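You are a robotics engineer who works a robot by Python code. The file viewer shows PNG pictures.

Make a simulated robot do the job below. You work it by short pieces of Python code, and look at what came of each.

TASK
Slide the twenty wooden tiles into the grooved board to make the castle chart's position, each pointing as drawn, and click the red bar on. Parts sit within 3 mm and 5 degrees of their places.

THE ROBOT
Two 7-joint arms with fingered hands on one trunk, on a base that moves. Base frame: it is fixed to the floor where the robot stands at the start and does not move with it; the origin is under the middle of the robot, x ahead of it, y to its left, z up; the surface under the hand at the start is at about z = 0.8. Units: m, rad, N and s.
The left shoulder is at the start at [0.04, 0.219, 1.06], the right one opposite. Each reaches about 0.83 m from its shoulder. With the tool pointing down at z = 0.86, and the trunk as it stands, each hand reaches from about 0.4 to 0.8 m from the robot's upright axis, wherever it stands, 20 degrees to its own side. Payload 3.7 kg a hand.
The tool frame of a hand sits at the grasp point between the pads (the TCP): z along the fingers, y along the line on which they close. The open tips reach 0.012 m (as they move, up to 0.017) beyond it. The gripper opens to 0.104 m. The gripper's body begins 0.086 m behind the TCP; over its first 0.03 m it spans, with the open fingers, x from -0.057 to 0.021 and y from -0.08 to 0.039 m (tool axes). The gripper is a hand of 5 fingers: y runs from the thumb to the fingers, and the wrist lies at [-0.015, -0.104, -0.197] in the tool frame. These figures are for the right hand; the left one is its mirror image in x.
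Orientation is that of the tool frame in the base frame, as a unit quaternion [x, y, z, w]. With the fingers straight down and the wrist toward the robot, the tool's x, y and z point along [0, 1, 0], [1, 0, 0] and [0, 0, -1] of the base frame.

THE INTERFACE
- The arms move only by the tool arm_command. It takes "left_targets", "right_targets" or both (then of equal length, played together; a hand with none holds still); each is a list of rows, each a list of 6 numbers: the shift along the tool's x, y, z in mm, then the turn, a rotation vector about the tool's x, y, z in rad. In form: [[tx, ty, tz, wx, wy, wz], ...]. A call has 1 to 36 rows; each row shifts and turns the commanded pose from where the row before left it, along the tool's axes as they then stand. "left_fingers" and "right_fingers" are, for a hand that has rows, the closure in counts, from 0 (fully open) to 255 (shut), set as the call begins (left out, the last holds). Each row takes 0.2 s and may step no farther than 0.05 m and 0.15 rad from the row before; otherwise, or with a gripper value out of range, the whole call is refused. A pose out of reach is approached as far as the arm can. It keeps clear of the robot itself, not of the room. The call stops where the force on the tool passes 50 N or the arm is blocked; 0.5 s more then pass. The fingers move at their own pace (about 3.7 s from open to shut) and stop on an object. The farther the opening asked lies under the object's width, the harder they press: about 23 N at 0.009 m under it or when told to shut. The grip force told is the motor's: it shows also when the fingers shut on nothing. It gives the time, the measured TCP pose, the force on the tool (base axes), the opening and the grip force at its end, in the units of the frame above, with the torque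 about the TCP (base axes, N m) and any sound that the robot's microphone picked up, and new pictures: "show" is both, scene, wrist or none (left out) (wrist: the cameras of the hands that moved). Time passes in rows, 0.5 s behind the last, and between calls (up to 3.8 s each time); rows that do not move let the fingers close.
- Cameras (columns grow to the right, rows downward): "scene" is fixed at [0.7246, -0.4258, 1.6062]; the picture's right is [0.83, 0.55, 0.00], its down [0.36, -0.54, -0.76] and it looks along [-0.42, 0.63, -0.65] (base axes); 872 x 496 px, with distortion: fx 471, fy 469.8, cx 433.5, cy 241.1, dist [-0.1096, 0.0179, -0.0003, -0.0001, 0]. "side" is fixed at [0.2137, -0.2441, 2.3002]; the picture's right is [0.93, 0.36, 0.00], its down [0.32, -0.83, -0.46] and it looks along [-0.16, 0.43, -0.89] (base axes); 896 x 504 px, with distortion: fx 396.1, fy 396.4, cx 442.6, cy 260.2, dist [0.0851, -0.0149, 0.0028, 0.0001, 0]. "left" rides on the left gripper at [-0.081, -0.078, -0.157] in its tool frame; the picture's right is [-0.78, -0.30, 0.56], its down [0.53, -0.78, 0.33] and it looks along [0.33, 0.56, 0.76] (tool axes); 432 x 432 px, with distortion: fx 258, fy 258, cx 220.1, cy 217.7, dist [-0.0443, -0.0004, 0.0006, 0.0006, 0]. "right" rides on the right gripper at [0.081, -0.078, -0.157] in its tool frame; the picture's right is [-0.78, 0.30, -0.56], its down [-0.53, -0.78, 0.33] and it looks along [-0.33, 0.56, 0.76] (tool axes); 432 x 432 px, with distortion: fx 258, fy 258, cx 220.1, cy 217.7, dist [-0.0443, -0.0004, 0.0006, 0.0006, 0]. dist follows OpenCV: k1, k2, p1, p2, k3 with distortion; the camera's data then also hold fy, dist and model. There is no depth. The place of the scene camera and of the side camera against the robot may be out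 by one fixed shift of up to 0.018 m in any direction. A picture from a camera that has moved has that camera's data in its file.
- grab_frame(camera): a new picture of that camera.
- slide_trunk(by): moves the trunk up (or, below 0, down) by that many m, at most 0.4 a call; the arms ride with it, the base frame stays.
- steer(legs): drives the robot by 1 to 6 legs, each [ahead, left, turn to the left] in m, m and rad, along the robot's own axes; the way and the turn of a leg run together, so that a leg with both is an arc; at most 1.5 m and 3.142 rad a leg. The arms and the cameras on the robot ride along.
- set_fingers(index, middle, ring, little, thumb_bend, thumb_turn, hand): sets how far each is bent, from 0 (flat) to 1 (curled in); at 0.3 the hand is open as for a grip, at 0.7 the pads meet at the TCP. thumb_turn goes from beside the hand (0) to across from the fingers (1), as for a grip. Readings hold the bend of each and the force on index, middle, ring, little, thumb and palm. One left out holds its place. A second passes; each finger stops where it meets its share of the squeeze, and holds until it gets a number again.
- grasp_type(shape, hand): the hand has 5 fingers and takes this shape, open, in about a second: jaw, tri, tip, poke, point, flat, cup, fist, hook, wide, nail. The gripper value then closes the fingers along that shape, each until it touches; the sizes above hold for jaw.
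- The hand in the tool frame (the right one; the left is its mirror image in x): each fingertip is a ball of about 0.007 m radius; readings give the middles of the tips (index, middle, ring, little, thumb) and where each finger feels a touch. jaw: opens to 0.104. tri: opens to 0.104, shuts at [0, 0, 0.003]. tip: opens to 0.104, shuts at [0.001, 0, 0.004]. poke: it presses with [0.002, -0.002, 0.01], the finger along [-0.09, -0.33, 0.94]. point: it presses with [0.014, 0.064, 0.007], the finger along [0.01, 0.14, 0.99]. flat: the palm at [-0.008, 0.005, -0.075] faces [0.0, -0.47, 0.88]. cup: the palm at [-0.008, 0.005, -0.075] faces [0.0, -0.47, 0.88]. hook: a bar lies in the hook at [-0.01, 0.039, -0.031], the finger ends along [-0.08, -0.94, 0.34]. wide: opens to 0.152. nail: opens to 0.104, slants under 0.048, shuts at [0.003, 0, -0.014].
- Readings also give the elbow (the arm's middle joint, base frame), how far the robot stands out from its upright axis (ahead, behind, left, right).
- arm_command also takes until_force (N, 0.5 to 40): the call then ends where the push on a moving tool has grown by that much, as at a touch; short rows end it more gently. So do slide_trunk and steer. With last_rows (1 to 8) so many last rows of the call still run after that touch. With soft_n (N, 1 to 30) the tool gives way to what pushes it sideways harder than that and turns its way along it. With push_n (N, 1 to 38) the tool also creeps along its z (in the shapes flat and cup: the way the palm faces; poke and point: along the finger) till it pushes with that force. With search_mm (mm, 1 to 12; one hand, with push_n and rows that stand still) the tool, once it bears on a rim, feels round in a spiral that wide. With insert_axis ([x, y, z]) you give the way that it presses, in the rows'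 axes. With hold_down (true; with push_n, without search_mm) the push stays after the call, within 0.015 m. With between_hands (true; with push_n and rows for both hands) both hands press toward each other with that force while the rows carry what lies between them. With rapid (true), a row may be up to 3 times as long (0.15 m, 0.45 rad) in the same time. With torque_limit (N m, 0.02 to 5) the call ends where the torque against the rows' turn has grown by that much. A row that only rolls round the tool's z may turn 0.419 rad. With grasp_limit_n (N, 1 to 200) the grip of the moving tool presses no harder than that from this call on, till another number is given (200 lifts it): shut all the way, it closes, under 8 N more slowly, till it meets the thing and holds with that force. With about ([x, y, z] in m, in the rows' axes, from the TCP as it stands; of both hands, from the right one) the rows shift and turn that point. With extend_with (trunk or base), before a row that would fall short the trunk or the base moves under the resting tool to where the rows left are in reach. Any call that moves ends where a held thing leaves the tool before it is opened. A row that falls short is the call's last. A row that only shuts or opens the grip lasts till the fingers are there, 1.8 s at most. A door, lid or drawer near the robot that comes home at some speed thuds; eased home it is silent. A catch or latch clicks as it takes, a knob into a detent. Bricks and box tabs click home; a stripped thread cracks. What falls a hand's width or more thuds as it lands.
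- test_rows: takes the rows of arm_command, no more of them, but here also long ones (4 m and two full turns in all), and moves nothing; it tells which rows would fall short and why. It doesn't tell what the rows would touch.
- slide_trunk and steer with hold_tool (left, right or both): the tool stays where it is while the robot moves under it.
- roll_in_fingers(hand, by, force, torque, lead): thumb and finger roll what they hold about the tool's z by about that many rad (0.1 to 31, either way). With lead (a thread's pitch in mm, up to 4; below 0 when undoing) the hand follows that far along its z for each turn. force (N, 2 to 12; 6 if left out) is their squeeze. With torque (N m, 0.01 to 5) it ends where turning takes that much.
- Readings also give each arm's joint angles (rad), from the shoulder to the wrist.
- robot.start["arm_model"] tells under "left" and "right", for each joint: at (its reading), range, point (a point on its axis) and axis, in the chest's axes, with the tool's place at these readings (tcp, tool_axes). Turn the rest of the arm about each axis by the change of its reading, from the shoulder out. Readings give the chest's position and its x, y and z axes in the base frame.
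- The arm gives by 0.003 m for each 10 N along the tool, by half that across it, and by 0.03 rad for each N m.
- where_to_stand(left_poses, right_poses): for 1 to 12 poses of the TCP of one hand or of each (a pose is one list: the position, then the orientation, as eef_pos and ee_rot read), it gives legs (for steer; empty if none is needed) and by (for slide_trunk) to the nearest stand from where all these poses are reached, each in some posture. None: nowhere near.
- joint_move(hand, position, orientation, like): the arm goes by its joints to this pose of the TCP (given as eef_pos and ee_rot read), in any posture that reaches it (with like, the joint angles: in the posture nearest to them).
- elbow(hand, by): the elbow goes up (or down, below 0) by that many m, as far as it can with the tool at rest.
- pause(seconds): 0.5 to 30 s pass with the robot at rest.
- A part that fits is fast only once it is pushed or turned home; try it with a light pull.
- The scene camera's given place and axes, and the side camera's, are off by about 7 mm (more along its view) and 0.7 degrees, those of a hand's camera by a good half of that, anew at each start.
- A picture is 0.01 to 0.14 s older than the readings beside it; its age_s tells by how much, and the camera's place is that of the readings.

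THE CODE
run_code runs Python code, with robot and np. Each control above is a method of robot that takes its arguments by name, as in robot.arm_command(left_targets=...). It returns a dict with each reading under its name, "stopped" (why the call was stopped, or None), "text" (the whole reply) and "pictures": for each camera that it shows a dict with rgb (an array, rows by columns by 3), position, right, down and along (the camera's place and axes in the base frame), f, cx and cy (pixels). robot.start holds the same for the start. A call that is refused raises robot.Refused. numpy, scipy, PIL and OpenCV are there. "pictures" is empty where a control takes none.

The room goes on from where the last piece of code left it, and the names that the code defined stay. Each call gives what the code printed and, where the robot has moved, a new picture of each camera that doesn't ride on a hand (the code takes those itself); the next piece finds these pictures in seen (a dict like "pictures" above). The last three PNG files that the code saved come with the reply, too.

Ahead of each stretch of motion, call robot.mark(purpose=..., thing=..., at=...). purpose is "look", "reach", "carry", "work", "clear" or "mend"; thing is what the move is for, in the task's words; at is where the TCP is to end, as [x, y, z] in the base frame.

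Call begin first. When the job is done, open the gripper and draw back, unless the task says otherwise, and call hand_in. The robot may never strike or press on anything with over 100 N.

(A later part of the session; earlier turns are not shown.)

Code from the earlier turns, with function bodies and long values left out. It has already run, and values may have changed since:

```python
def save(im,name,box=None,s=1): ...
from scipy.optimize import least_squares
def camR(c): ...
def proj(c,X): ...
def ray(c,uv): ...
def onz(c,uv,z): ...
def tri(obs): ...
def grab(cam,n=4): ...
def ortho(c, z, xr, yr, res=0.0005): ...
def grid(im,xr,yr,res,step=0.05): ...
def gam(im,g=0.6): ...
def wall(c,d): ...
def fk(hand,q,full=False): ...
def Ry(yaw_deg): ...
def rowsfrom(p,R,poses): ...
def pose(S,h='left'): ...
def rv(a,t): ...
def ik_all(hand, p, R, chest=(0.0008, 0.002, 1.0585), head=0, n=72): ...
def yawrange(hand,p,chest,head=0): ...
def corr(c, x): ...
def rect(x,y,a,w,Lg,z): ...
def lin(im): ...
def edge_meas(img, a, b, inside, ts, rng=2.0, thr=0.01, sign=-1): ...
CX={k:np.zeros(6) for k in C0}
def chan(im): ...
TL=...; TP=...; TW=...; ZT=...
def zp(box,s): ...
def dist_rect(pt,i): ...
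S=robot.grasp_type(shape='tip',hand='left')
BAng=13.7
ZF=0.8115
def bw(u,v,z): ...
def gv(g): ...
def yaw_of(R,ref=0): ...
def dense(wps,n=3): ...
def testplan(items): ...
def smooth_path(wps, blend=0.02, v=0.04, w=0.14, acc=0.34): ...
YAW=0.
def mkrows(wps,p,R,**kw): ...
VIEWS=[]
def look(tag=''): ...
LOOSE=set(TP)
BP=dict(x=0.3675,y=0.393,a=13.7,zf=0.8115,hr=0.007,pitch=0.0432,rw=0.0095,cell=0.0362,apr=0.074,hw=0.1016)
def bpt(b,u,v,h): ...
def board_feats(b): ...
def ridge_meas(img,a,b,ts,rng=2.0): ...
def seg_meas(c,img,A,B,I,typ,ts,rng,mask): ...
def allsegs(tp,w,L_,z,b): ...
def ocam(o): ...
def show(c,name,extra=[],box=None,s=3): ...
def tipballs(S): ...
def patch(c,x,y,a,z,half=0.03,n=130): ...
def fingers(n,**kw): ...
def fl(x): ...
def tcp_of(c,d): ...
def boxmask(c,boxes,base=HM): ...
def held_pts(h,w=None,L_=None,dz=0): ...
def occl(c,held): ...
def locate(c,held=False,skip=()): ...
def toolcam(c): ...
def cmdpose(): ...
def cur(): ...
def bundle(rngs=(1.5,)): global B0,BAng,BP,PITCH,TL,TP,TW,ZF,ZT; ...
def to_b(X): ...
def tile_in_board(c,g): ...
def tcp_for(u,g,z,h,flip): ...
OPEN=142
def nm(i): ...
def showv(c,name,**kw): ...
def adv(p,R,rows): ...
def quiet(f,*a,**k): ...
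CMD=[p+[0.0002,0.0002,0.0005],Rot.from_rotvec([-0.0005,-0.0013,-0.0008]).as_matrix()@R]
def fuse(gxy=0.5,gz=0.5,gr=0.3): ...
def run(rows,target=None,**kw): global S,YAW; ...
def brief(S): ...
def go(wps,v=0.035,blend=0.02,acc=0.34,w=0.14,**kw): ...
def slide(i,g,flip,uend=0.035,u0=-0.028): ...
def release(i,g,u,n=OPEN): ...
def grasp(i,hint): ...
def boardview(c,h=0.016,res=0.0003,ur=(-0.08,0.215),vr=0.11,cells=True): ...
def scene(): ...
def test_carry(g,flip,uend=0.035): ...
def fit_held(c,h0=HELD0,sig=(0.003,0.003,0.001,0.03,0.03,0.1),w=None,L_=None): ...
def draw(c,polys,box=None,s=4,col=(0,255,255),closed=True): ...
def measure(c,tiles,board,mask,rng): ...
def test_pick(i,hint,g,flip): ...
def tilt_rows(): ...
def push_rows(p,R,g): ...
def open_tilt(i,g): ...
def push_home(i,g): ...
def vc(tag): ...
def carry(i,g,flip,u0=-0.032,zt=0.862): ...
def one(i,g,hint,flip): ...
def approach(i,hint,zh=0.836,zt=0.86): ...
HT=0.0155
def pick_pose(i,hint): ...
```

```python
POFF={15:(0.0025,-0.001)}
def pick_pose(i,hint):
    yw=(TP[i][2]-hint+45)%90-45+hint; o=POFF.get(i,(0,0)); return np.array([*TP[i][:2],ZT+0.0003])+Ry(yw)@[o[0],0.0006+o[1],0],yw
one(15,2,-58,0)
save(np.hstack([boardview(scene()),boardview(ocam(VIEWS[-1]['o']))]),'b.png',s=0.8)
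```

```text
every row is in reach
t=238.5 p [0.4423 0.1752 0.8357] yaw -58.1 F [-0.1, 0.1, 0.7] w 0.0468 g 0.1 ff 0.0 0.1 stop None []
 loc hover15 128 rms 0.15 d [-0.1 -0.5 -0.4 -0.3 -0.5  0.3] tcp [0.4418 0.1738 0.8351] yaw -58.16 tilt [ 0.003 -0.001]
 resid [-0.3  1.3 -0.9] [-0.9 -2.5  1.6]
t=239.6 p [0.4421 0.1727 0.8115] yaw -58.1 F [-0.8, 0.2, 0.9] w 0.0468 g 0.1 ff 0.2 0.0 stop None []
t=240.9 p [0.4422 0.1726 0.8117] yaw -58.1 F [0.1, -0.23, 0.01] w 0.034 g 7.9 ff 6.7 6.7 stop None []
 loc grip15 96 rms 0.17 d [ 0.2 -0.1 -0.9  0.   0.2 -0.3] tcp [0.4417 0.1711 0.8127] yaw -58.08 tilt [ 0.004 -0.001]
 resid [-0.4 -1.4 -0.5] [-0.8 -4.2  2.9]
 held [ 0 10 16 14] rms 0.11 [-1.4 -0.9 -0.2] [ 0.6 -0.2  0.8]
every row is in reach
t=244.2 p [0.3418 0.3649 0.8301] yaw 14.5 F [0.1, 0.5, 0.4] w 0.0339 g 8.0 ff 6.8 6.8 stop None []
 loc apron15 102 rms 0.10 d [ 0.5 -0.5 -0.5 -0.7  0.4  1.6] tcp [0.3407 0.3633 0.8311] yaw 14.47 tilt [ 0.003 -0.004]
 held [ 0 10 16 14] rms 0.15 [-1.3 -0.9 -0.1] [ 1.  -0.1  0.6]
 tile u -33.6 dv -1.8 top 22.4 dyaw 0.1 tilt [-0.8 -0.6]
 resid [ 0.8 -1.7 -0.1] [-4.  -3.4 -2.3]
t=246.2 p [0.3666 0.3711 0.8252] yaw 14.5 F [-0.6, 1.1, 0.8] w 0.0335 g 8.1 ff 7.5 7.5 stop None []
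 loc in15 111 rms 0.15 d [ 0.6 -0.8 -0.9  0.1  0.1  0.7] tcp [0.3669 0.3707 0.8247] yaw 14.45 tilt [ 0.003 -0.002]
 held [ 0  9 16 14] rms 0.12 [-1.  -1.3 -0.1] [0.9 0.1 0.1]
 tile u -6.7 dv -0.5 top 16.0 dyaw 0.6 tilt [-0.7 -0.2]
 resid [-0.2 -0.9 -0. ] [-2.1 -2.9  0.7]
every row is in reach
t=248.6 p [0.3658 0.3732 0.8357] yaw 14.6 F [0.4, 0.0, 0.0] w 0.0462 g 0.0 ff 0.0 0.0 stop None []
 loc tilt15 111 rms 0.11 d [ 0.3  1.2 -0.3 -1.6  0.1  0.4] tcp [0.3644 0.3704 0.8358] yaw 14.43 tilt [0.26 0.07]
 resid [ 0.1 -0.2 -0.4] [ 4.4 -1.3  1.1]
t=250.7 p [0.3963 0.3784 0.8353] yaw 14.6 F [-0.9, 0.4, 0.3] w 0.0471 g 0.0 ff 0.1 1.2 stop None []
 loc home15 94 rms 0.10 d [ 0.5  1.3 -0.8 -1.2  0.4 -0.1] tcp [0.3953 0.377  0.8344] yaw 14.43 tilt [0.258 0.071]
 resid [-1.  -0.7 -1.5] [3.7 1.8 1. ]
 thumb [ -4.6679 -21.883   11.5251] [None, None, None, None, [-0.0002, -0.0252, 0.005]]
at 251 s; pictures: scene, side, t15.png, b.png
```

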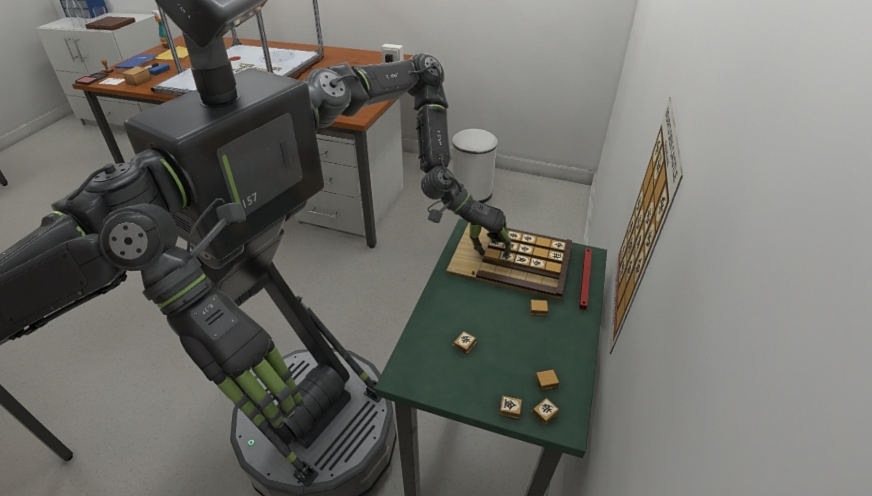

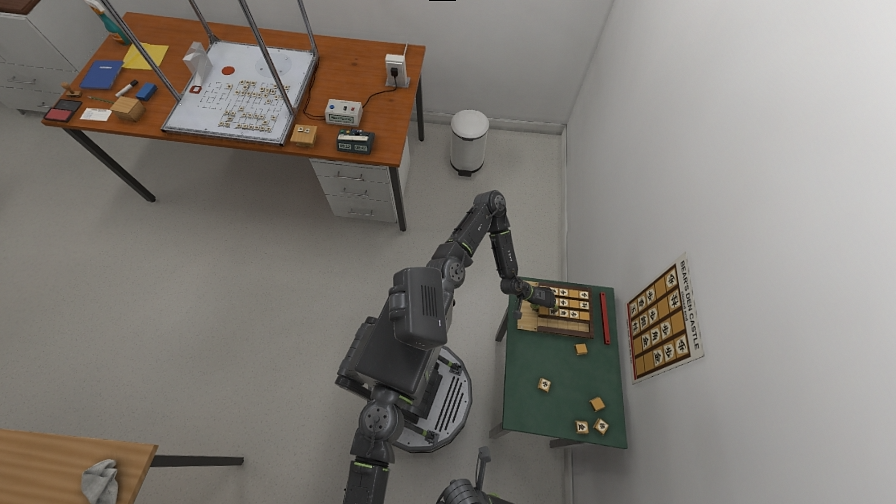

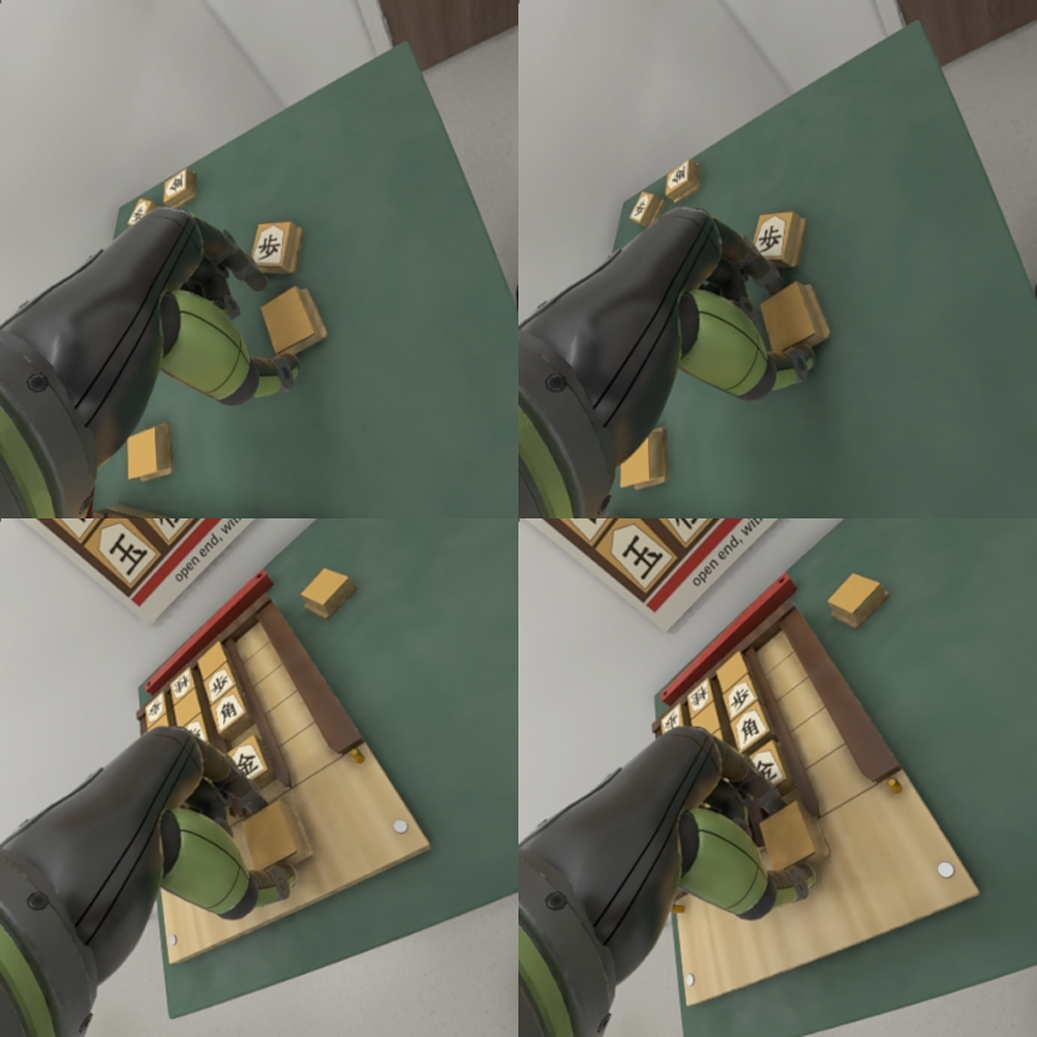

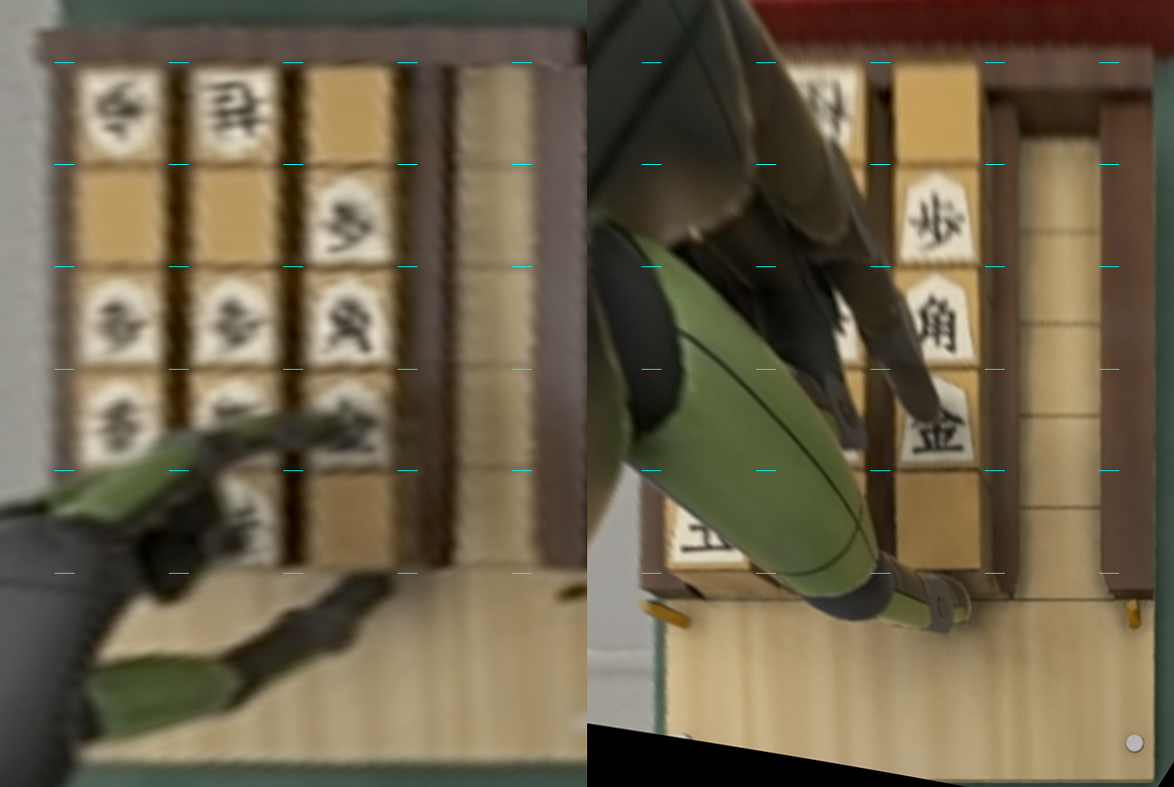

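```python
def circ(cn,r,n=20): return np.array([cn+[r*np.cos(t),r*np.sin(t),0] for t in np.linspace(0,2*np.pi,n,endpoint=False)])
def reloc(v):
    o=v['o']; d=o['d'].copy(); A,B=allsegs([TP[i] for i in range(1,21)],TW,TL,ZT,BP)
    for rng in (4,2.5,1.5):
        m=measure(corr(v,CX['left']+d),o['tiles'],True,o['mask'],rng); i=m[:,0].astype(int); X=A[i]*(1-m[:,1:2])+B[i]*m[:,1:2]
        def f(d):
            r_=((proj(corr(v,CX['left']+d),X)-m[:,2:4])*m[:,4:6]).sum(1); k=rng/4
            return np.r_[np.sign(r_)*np.sqrt(np.log1p((r_/k)**2))*k/0.4,d[:3]/0.0012,d[3:]/0.002]
        d=least_squares(f,d,x_scale=1e-3).x
    return corr(v,CX['left']+d)
V={v['tag']:v for v in VIEWS}
RC={t:reloc(V[t]) for t in ['apron8','in8','in11','in16','apron12','hover17','home19','apron16','apron10','hover16','apron2','in13']}
def pincrops(pu,pv,ph=0.0115,pr=0.003):
    rowsim=[]
    for sg,tags in ((-1,['apron8','in11','in16','hover17','apron16','hover16']),(1,['in8','in13','in11','in16','apron12','apron10'])):
        ims=[]
        for t in tags:
            c=RC[t]; b0=bw(pu,sg*pv,ZF); uv=proj(c,b0+[0,0,0.005]).round().astype(int); uv=np.clip(uv,14,417)
            ims.append(draw(c,[circ(b0,pr),circ(b0+[0,0,ph],pr*0.7)],(uv[0]-14,uv[1]-14,uv[0]+14,uv[1]+14),9))
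        rowsim.append(np.hstack(ims))
    save(np.vstack(rowsim),'a.png')
pincrops(-0.008,0.094)
```

```text
at 251 s; pictures: a.png
```

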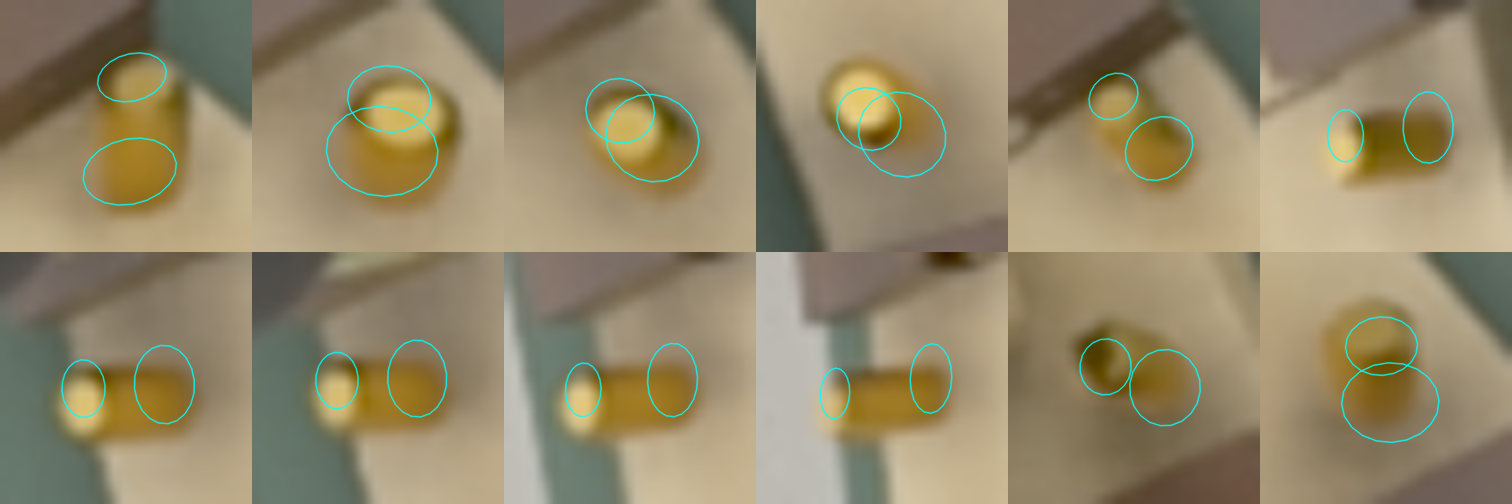

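```python
PU,PV=-0.0092,0.0942
POFF[4]=(-0.006,0)
assert test_pick(4,-18,3,0.5)
c=approach(4,-18); showv(c,'a.png',s=2)
q,yw=pick_pose(4,-18); q[2]+=0.0013
go([[q[0],q[1],0.827,yw],[*q,yw]],v=0.012,blend=0.006,acc=0.6)
c=look('at4'); p,R=locate(c); fuse(0.4,0.5); print(p-q, p[2]-ZT); showv(c,'b.png',box=(150,150,330,360),s=5)
```

```text
every row is in reach
t=255.5 p [0.6738 0.0485 0.8361] yaw -18.3 F [-0.2, -0.2, 0.0] w 0.0459 g 0.0 ff 0.0 0.1 stop None []
 loc hover4 72 rms 0.21 d [-1.  -0.4 -0.  -1.  -0.8 -0.4] tcp [0.6737 0.0471 0.8351] yaw -18.44 tilt [0.001 0.001]
 resid [ 2.3 -1.8 -0.9] [ 0.6 -0.9  0.6]
t=256.6 p [0.6733 0.0525 0.816 ] yaw -18.3 F [0.1, -0.4, 0.0] w 0.0459 g 0.0 ff 0.0 0.1 stop None []
 loc at4 68 rms 0.21 d [-0.1 -0.5  0.3 -1.  -0.4 -0.6] tcp [0.6724 0.05   0.8168] yaw -18.38 tilt [0.001 0.001]
 resid [1.1 1.1 2.2] [ 1.3 -1.4  1.7]
[0.0011 0.0011 0.0022] 0.003816184249236576
at 257 s; pictures: scene, side, a.png, b.png
```

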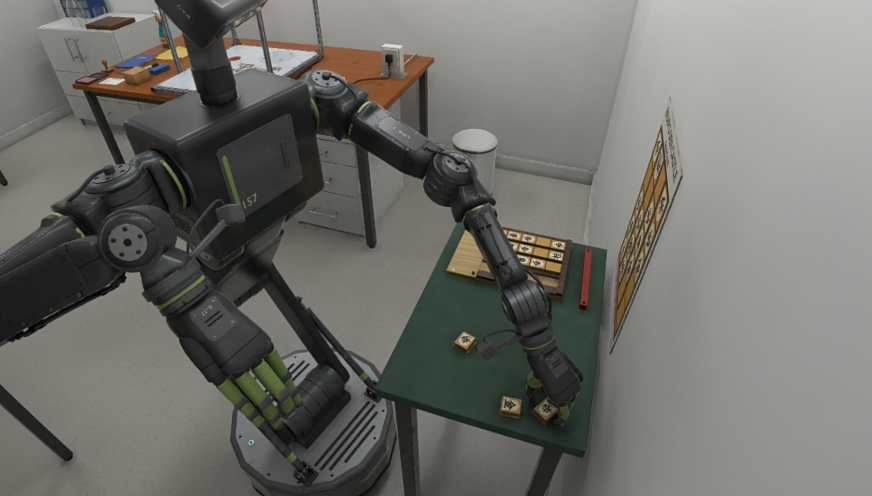

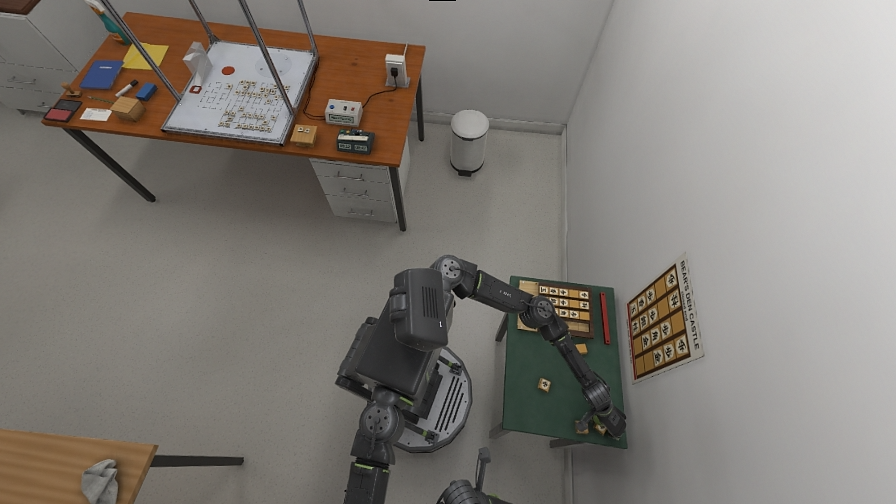

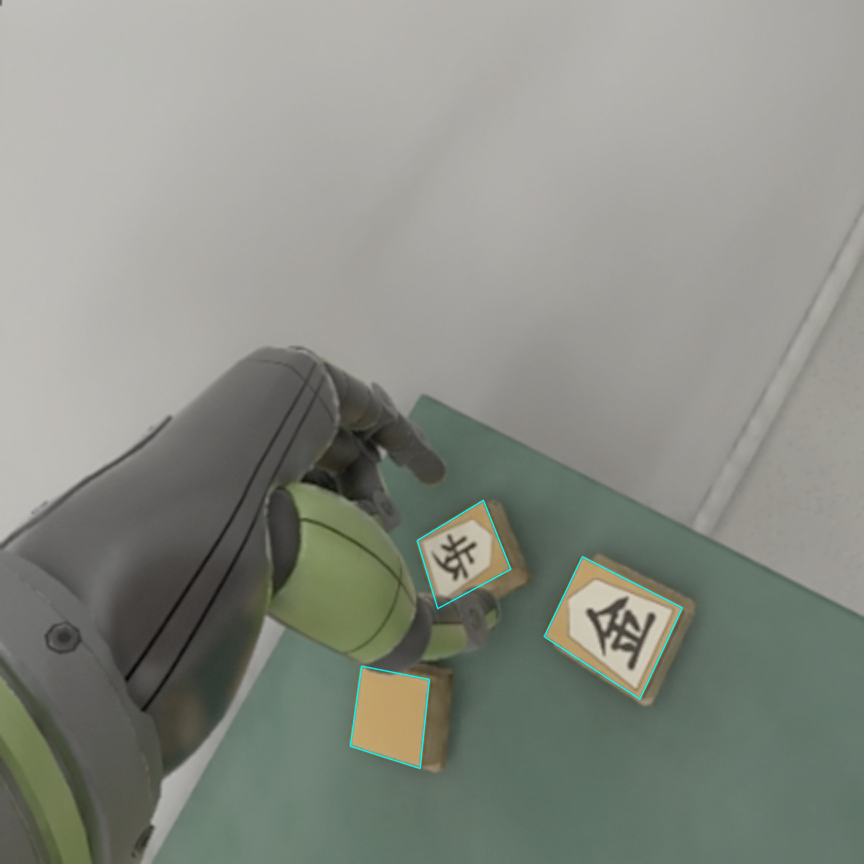

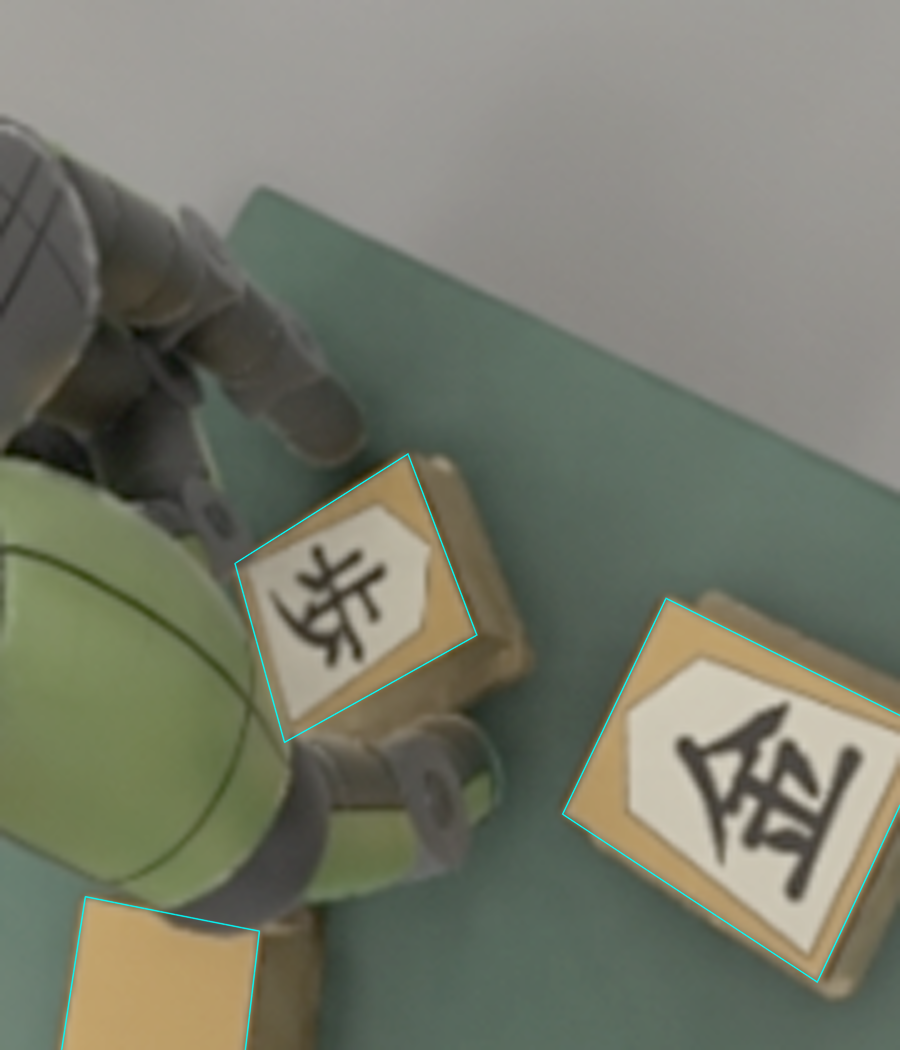

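```python
run([[-0.8,-0.3,1.6,0,0,0],[0]*6,[0]*6,[0]*6],None,left_fingers=255,grasp_limit_n=8); LOOSE.discard(4)
c=look('grip4'); p,R=locate(c,True); fuse(0.4,0.4)
h0=np.array([0.0055,-0.0005,p[2]-ZT,0,0,0]); h=fit_held(c,h0,sig=(0.003,0.003,0.0005,0.03,0.03,0.1),w=TL,L_=TW); print(S.get('left_touch'))
show(ocam(c['o']),'a.png',[held_pts(h,TL,TW)@R.T+p],box=(150,150,330,360),s=5); test_carry(3,0.5,-0.015)
```

```text
t=257.9 p [0.6711 0.0515 0.8134] yaw -18.3 F [-0.22, -0.11, 0.02] w 0.0257 g 7.8 ff 7.4 7.1 stop None []
 loc grip4 53 rms 0.20 d [-1.1 -0.5  0.6 -0.5 -1.  -1.1] tcp [0.6718 0.0497 0.8151] yaw -18.36 tilt [-0.001 -0.001]
 resid [0.5 1.1 1. ] [-1.6  1.2  1.5]
 held [ 0  7 16 10] rms 0.16 [ 5.6 -1.6  2.2] [0.8 0.1 0. ]
[[0.0002, 0.0141, 0.0053], None, None, None, [-0.0004, -0.017, 0.0037]]
every row is in reach
at 258 s; pictures: scene, side, a.png
```

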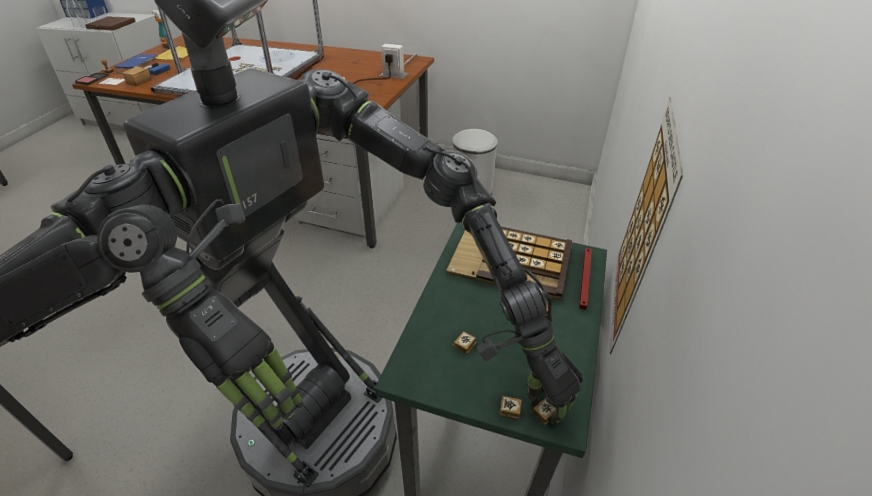

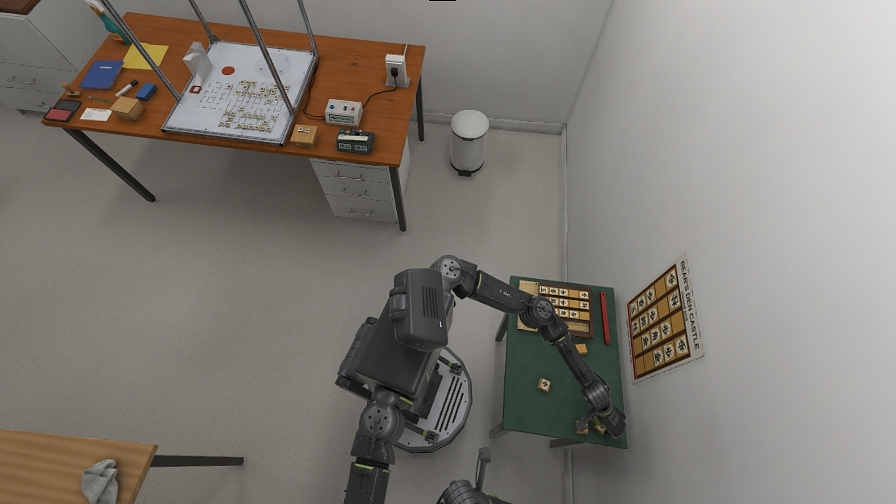

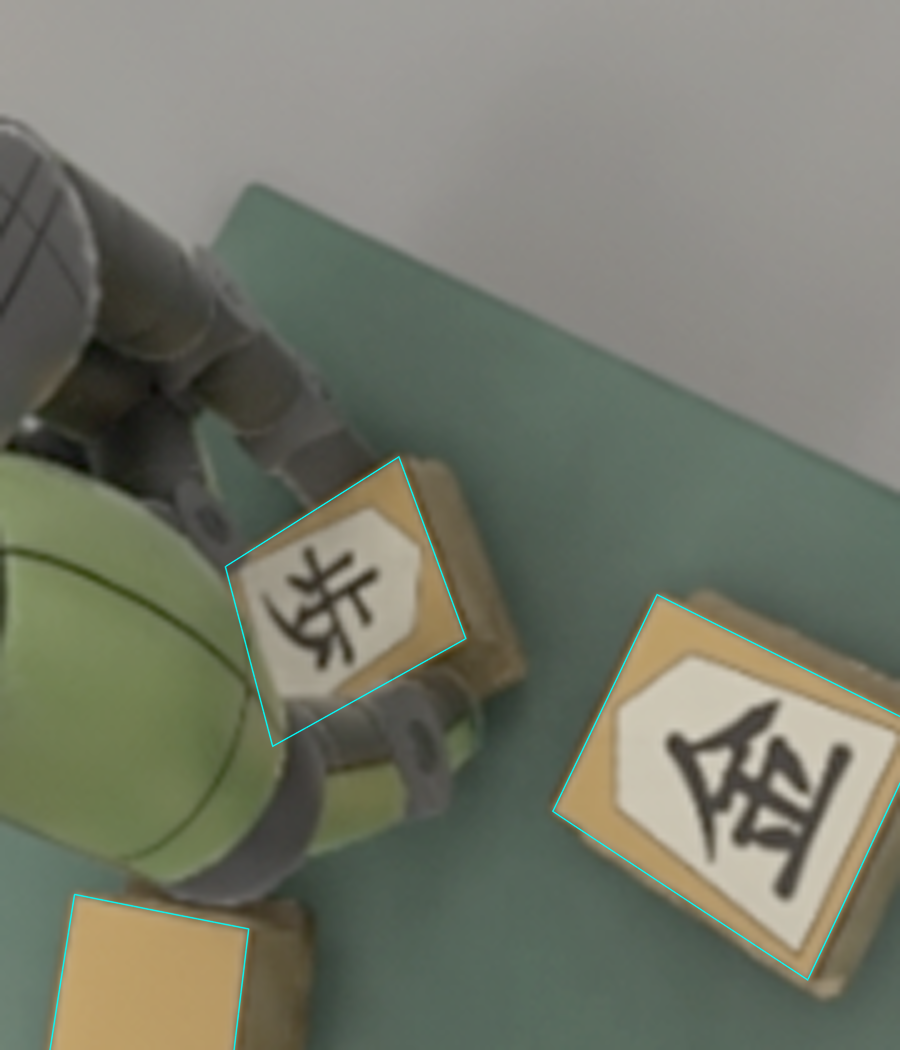

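```python
p,R=CMD; y0=yaw_of(R,YAW); zs=ZF+HT+h[2]; tg=tcp_for(-0.028,3,zs+0.007,h,0.5)
robot.mark(purpose='carry',thing=nm(4),at=fl([tg[0],tg[1],zs]))
go([[p[0],p[1],0.864,y0],[tg[0],tg[1],0.867,tg[3]],tg],blend=0.024)
c=look('apron4'); p,R=locate(c,True); h2=fit_held(c,h,sig=(0.001,0.001,0.0003,0.015,0.03,0.03),w=TL,L_=TW); b=tile_in_board(c,3); fuse(0.6,0.8)
show(ocam(c['o']),'a.png',[held_pts(h2,TL,TW)@R.T+p])
```

```text
t=262.4 p [0.3504 0.3227 0.8334] yaw -76.2 F [-0.3, -0.9, -0.6] w 0.0255 g 8.6 ff 7.9 7.8 stop None []
 loc apron4 127 rms 0.18 d [ 1.4 -0.8 -0.3 -0.1 -1.   0. ] tcp [0.3499 0.3214 0.8332] yaw -76.21 tilt [ 0.001 -0.004]
 held [ 0  8 14  9] rms 0.20 [ 6.  -1.2  2.2] [1.3 0.4 0.5]
 tile u -27.7 dv 0.7 top 22.1 dyaw 89.6 tilt [0.1 1.1]
 resid [-0.4  1.1 -0.3] [-4.2 -1.3 -0.5]
at 262 s; pictures: scene, side, a.png
```

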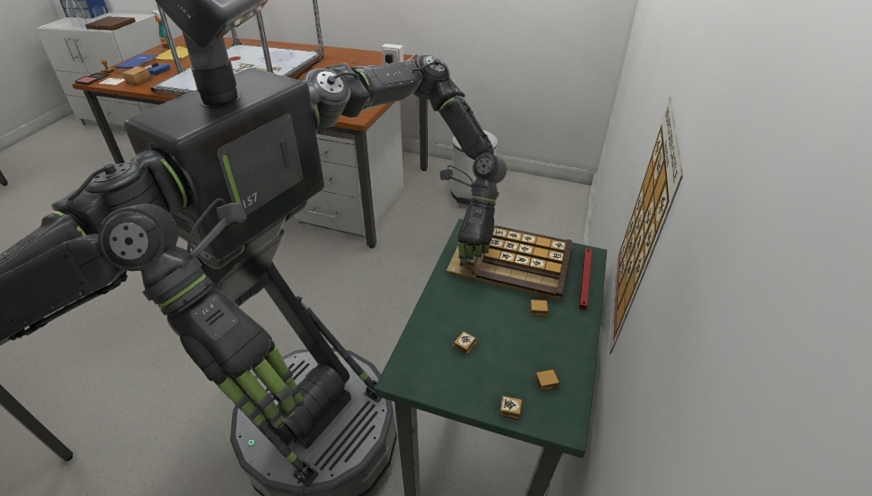

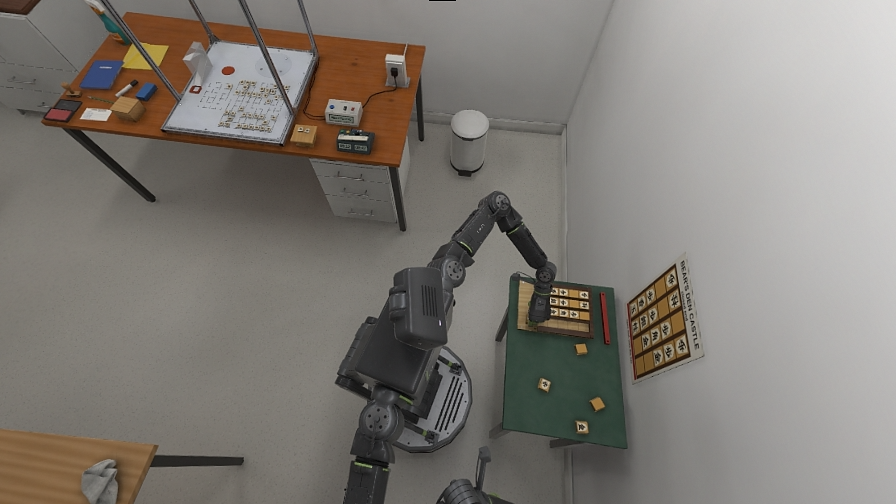

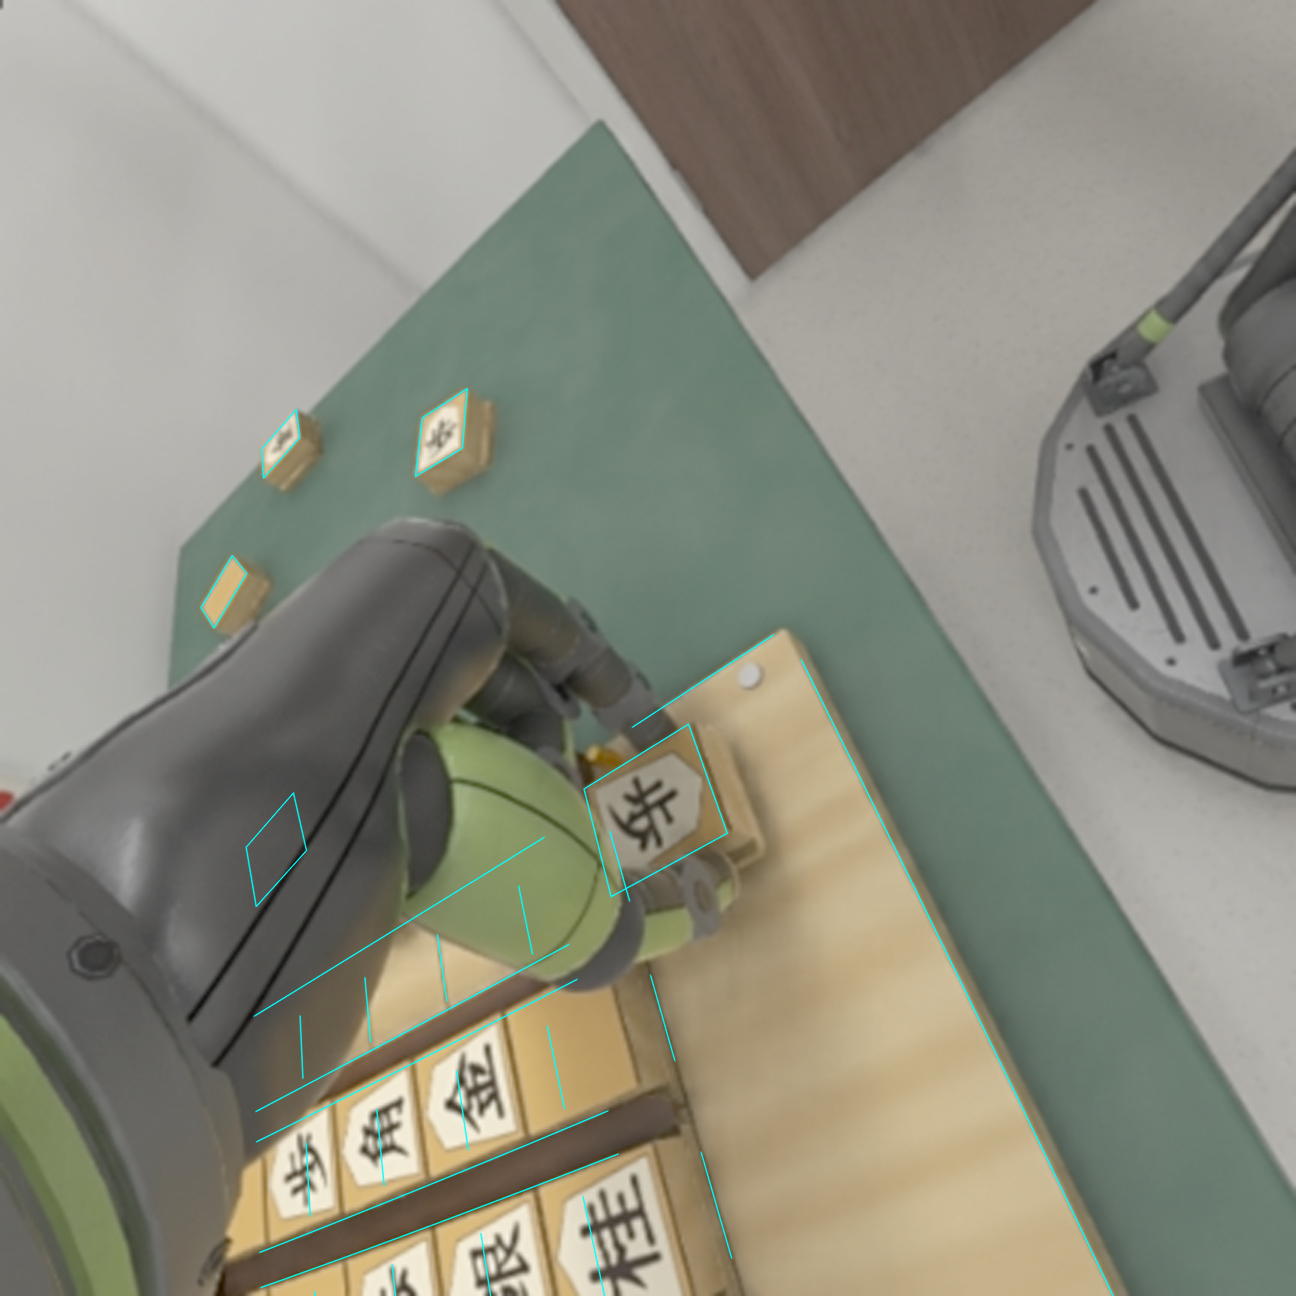

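```python
h=h2; zs=ZF+HT+h[2]+0.0003
robot.mark(purpose='work',thing=nm(4),at=fl(tcp_for(-0.0155,3,zs,h,0.5)))
go([tcp_for(-0.026,3,zs,h,0.5),tcp_for(-0.0155,3,zs,h,0.5)],v=0.004,blend=0.002,acc=0.5,until_force=6,push_n=1.5)
c=look('in4'); p,R=locate(c,True); h2=fit_held(c,h,sig=(0.001,0.001,0.0003,0.015,0.03,0.03),w=TL,L_=TW); b=tile_in_board(c,3); fuse(0.4,1)
assert b[2]<0.0172
c=release(4,3,b[0]); showv(c,'a.png',box=(150,150,330,360),s=4); h2=fit_held(c,h2+[0,0,0.003,0,0,0],sig=(0.001,0.002,0.001,0.015,0.015,0.05),w=TL,L_=TW); b=tile_in_board(c,3)
q,yw=pick_pose(14,-93); p,R=CMD; y0=yaw_of(R,YAW)
w=[(p,y0),((p[0],p[1],0.865),y0),((q[0],q[1],0.86),yw),(q,yw),((q[0],q[1],0.862),yw),(bw(-0.08,gv(3),0.865),BAng),(bw(-0.078,gv(3),0.825),BAng),(bw(0.035,gv(3),0.825),BAng)]
print(robot.test_rows(left_targets=rowsfrom(p,R,dense(w)))['text'].split('\n')[0])
```

```text
t=264.0 p [0.3614 0.3251 0.8267] yaw -75.6 F [-0.1, 0.5, 3.1] w 0.0256 g 8.3 ff 9.2 8.2 stop None []
 loc in4 129 rms 0.17 d [ 1.3  0.  -0.5 -2.  -0.2 -1.7] tcp [0.3618 0.3235 0.8263] yaw -75.73 tilt [ 0.002 -0.005]
 held [ 0  8 15 10] rms 0.21 [ 5.6 -1.2  2.2] [ 1.2  0.8 -0.5]
 tile u -16.1 dv -0.0 top 15.2 dyaw -89.0 tilt [0.6 1.1]
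 resid [-0.1 -0.  -0.5] [-5.1 -2.3  0.6]
t=265.8 p [0.3617 0.3252 0.8288] yaw -75.6 F [0.0, -0.4, -0.7] w 0.0465 g 0.0 ff 0.0 0.0 stop None []
 resid [-1.5  0.7  0.7] [-2.5  0.1  0.6]
 held [ 0  7 15 10] rms 0.16 [ 6.3 -1.3  5.2] [ 1.4  0.9 -1.6]
 tile u -16.6 dv 1.1 top 16.1 dyaw -87.9 tilt [0.5 1.4]
every row is in reach
at 266 s; pictures: scene, side, a.png
```

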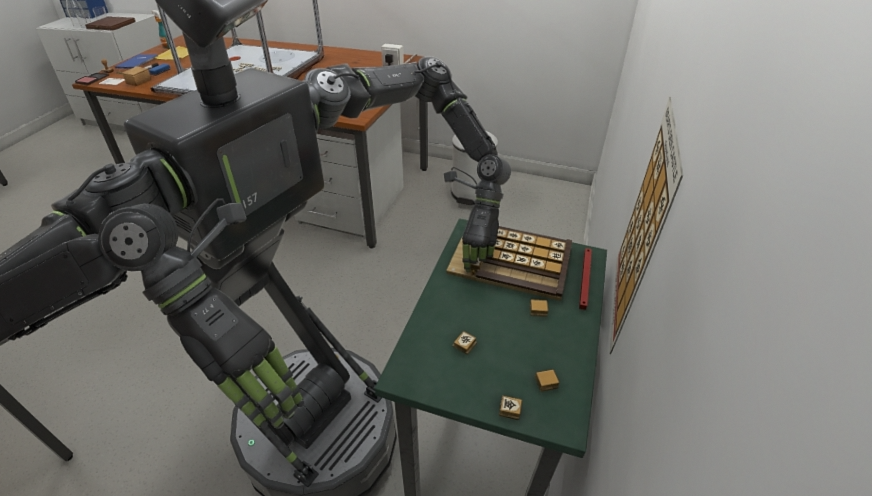

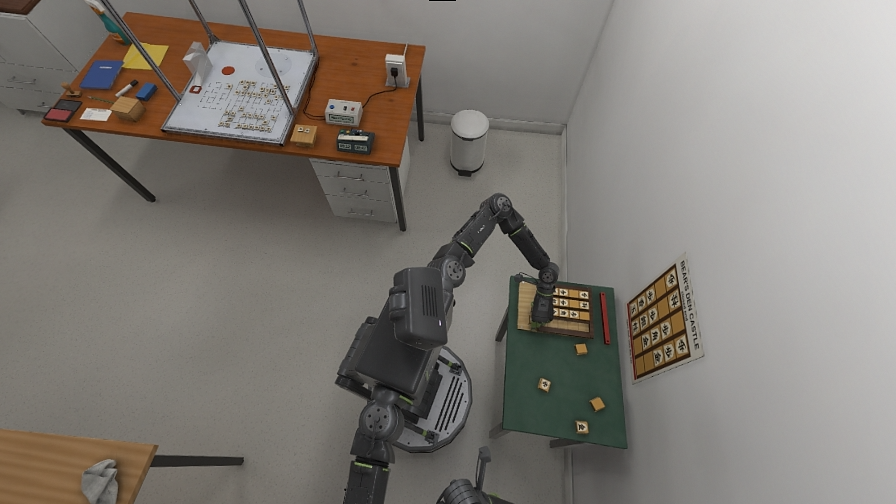

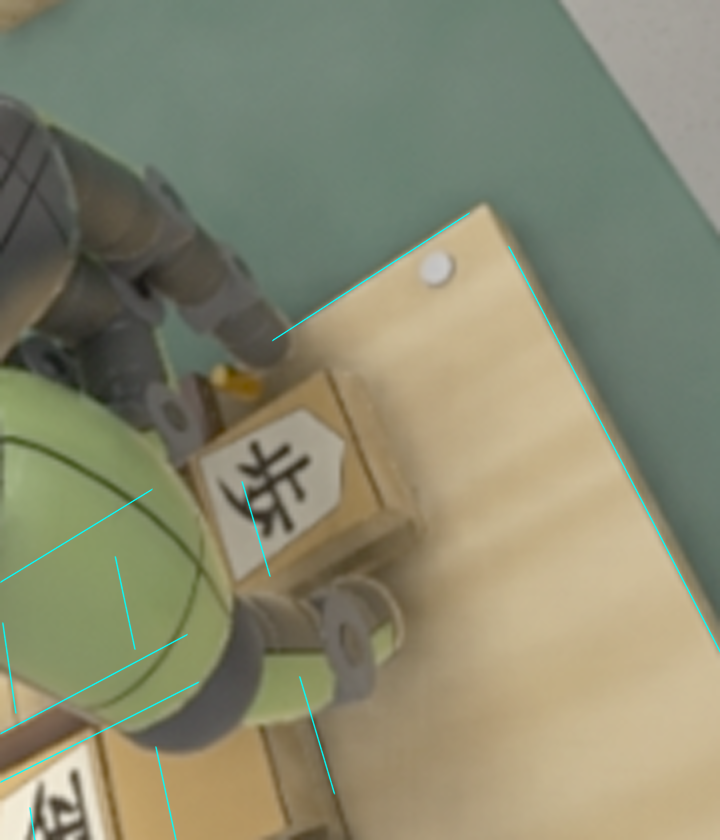

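```python
c=approach(14,-93); c=grasp(14,-93); c=carry(14,3,0,u0=-0.079); showv(c,'a.png')
save(boardview(scene()),'b.png',s=0.8)
```

```text
t=268.4 p [0.4653 0.1163 0.833 ] yaw -92.6 F [0.0, 0.1, -0.5] w 0.0466 g 0.0 ff 0.1 0.0 stop None []
 loc hover14 34 rms 0.10 d [-0.6  0.3 -0.9 -0.5 -0.7 -0.2] tcp [0.4651 0.1142 0.8342] yaw -92.59 tilt [0.001 0.002]
 resid [ 0.6  1.5 -1.8] [ 1.6 -0.6  3.5]
t=269.9 p [0.465  0.1132 0.8122] yaw -92.6 F [-0.6, -0.6, 1.9] w 0.0466 g 0.1 ff 1.5 0.0 stop None []
t=271.4 p [0.4645 0.1145 0.8117] yaw -92.6 F [-0.11, -0.82, 2.09] w 0.0337 g 8.2 ff 9.4 7.3 stop None []
numpy/_core/_methods.py:222: RuntimeWarning: Degrees of freedom <= 0 for slice
  ret = _var(a, axis=axis, dtype=dtype, out=out, ddof=ddof,
numpy/_core/_methods.py:180: RuntimeWarning: invalid value encountered in divide
  arrmean = um.true_divide(arrmean, div, out=arrmean,
numpy/_core/_methods.py:214: RuntimeWarning: invalid value encountered in scalar divide
  ret = ret.dtype.type(ret / rcount)
 loc grip14 0 rms nan d [0. 0. 0. 0. 0. 0.] tcp [0.4657 0.113  0.8128] yaw -92.67 tilt [ 0.001 -0.001]
 resid [ 1.2  0.3 -0.5] [-0.9 -1.4  2.2]
 held [ 0 10 16 14] rms 0.12 [-0.6 -0.5 -0.2] [-0.2 -0.2  0.7]
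t=276.1 p [0.3071 0.3138 0.8319] yaw 14.1 F [0.1, -0.5, -0.3] w 0.033 g 7.9 ff 7.1 7.2 stop None []
 loc apron14 70 rms 0.11 d [ 0.6 -0.6 -0.7  1.1  1.  -0.5] tcp [0.3078 0.3118 0.8326] yaw 13.98 tilt [0.001 0.003]
 held [ 0 10 16 13] rms 0.22 [-0.5 -0.4 -0.2] [-0.6 -0.1 -0.2]
 tile u -77.3 dv -0.3 top 24.0 dyaw 0.4 tilt [0.7 0.2]
 resid [1.7 0.  1.4] [ 3.3 -1.1 -8.1]
at 276 s; pictures: scene, side, a.png, b.png
```

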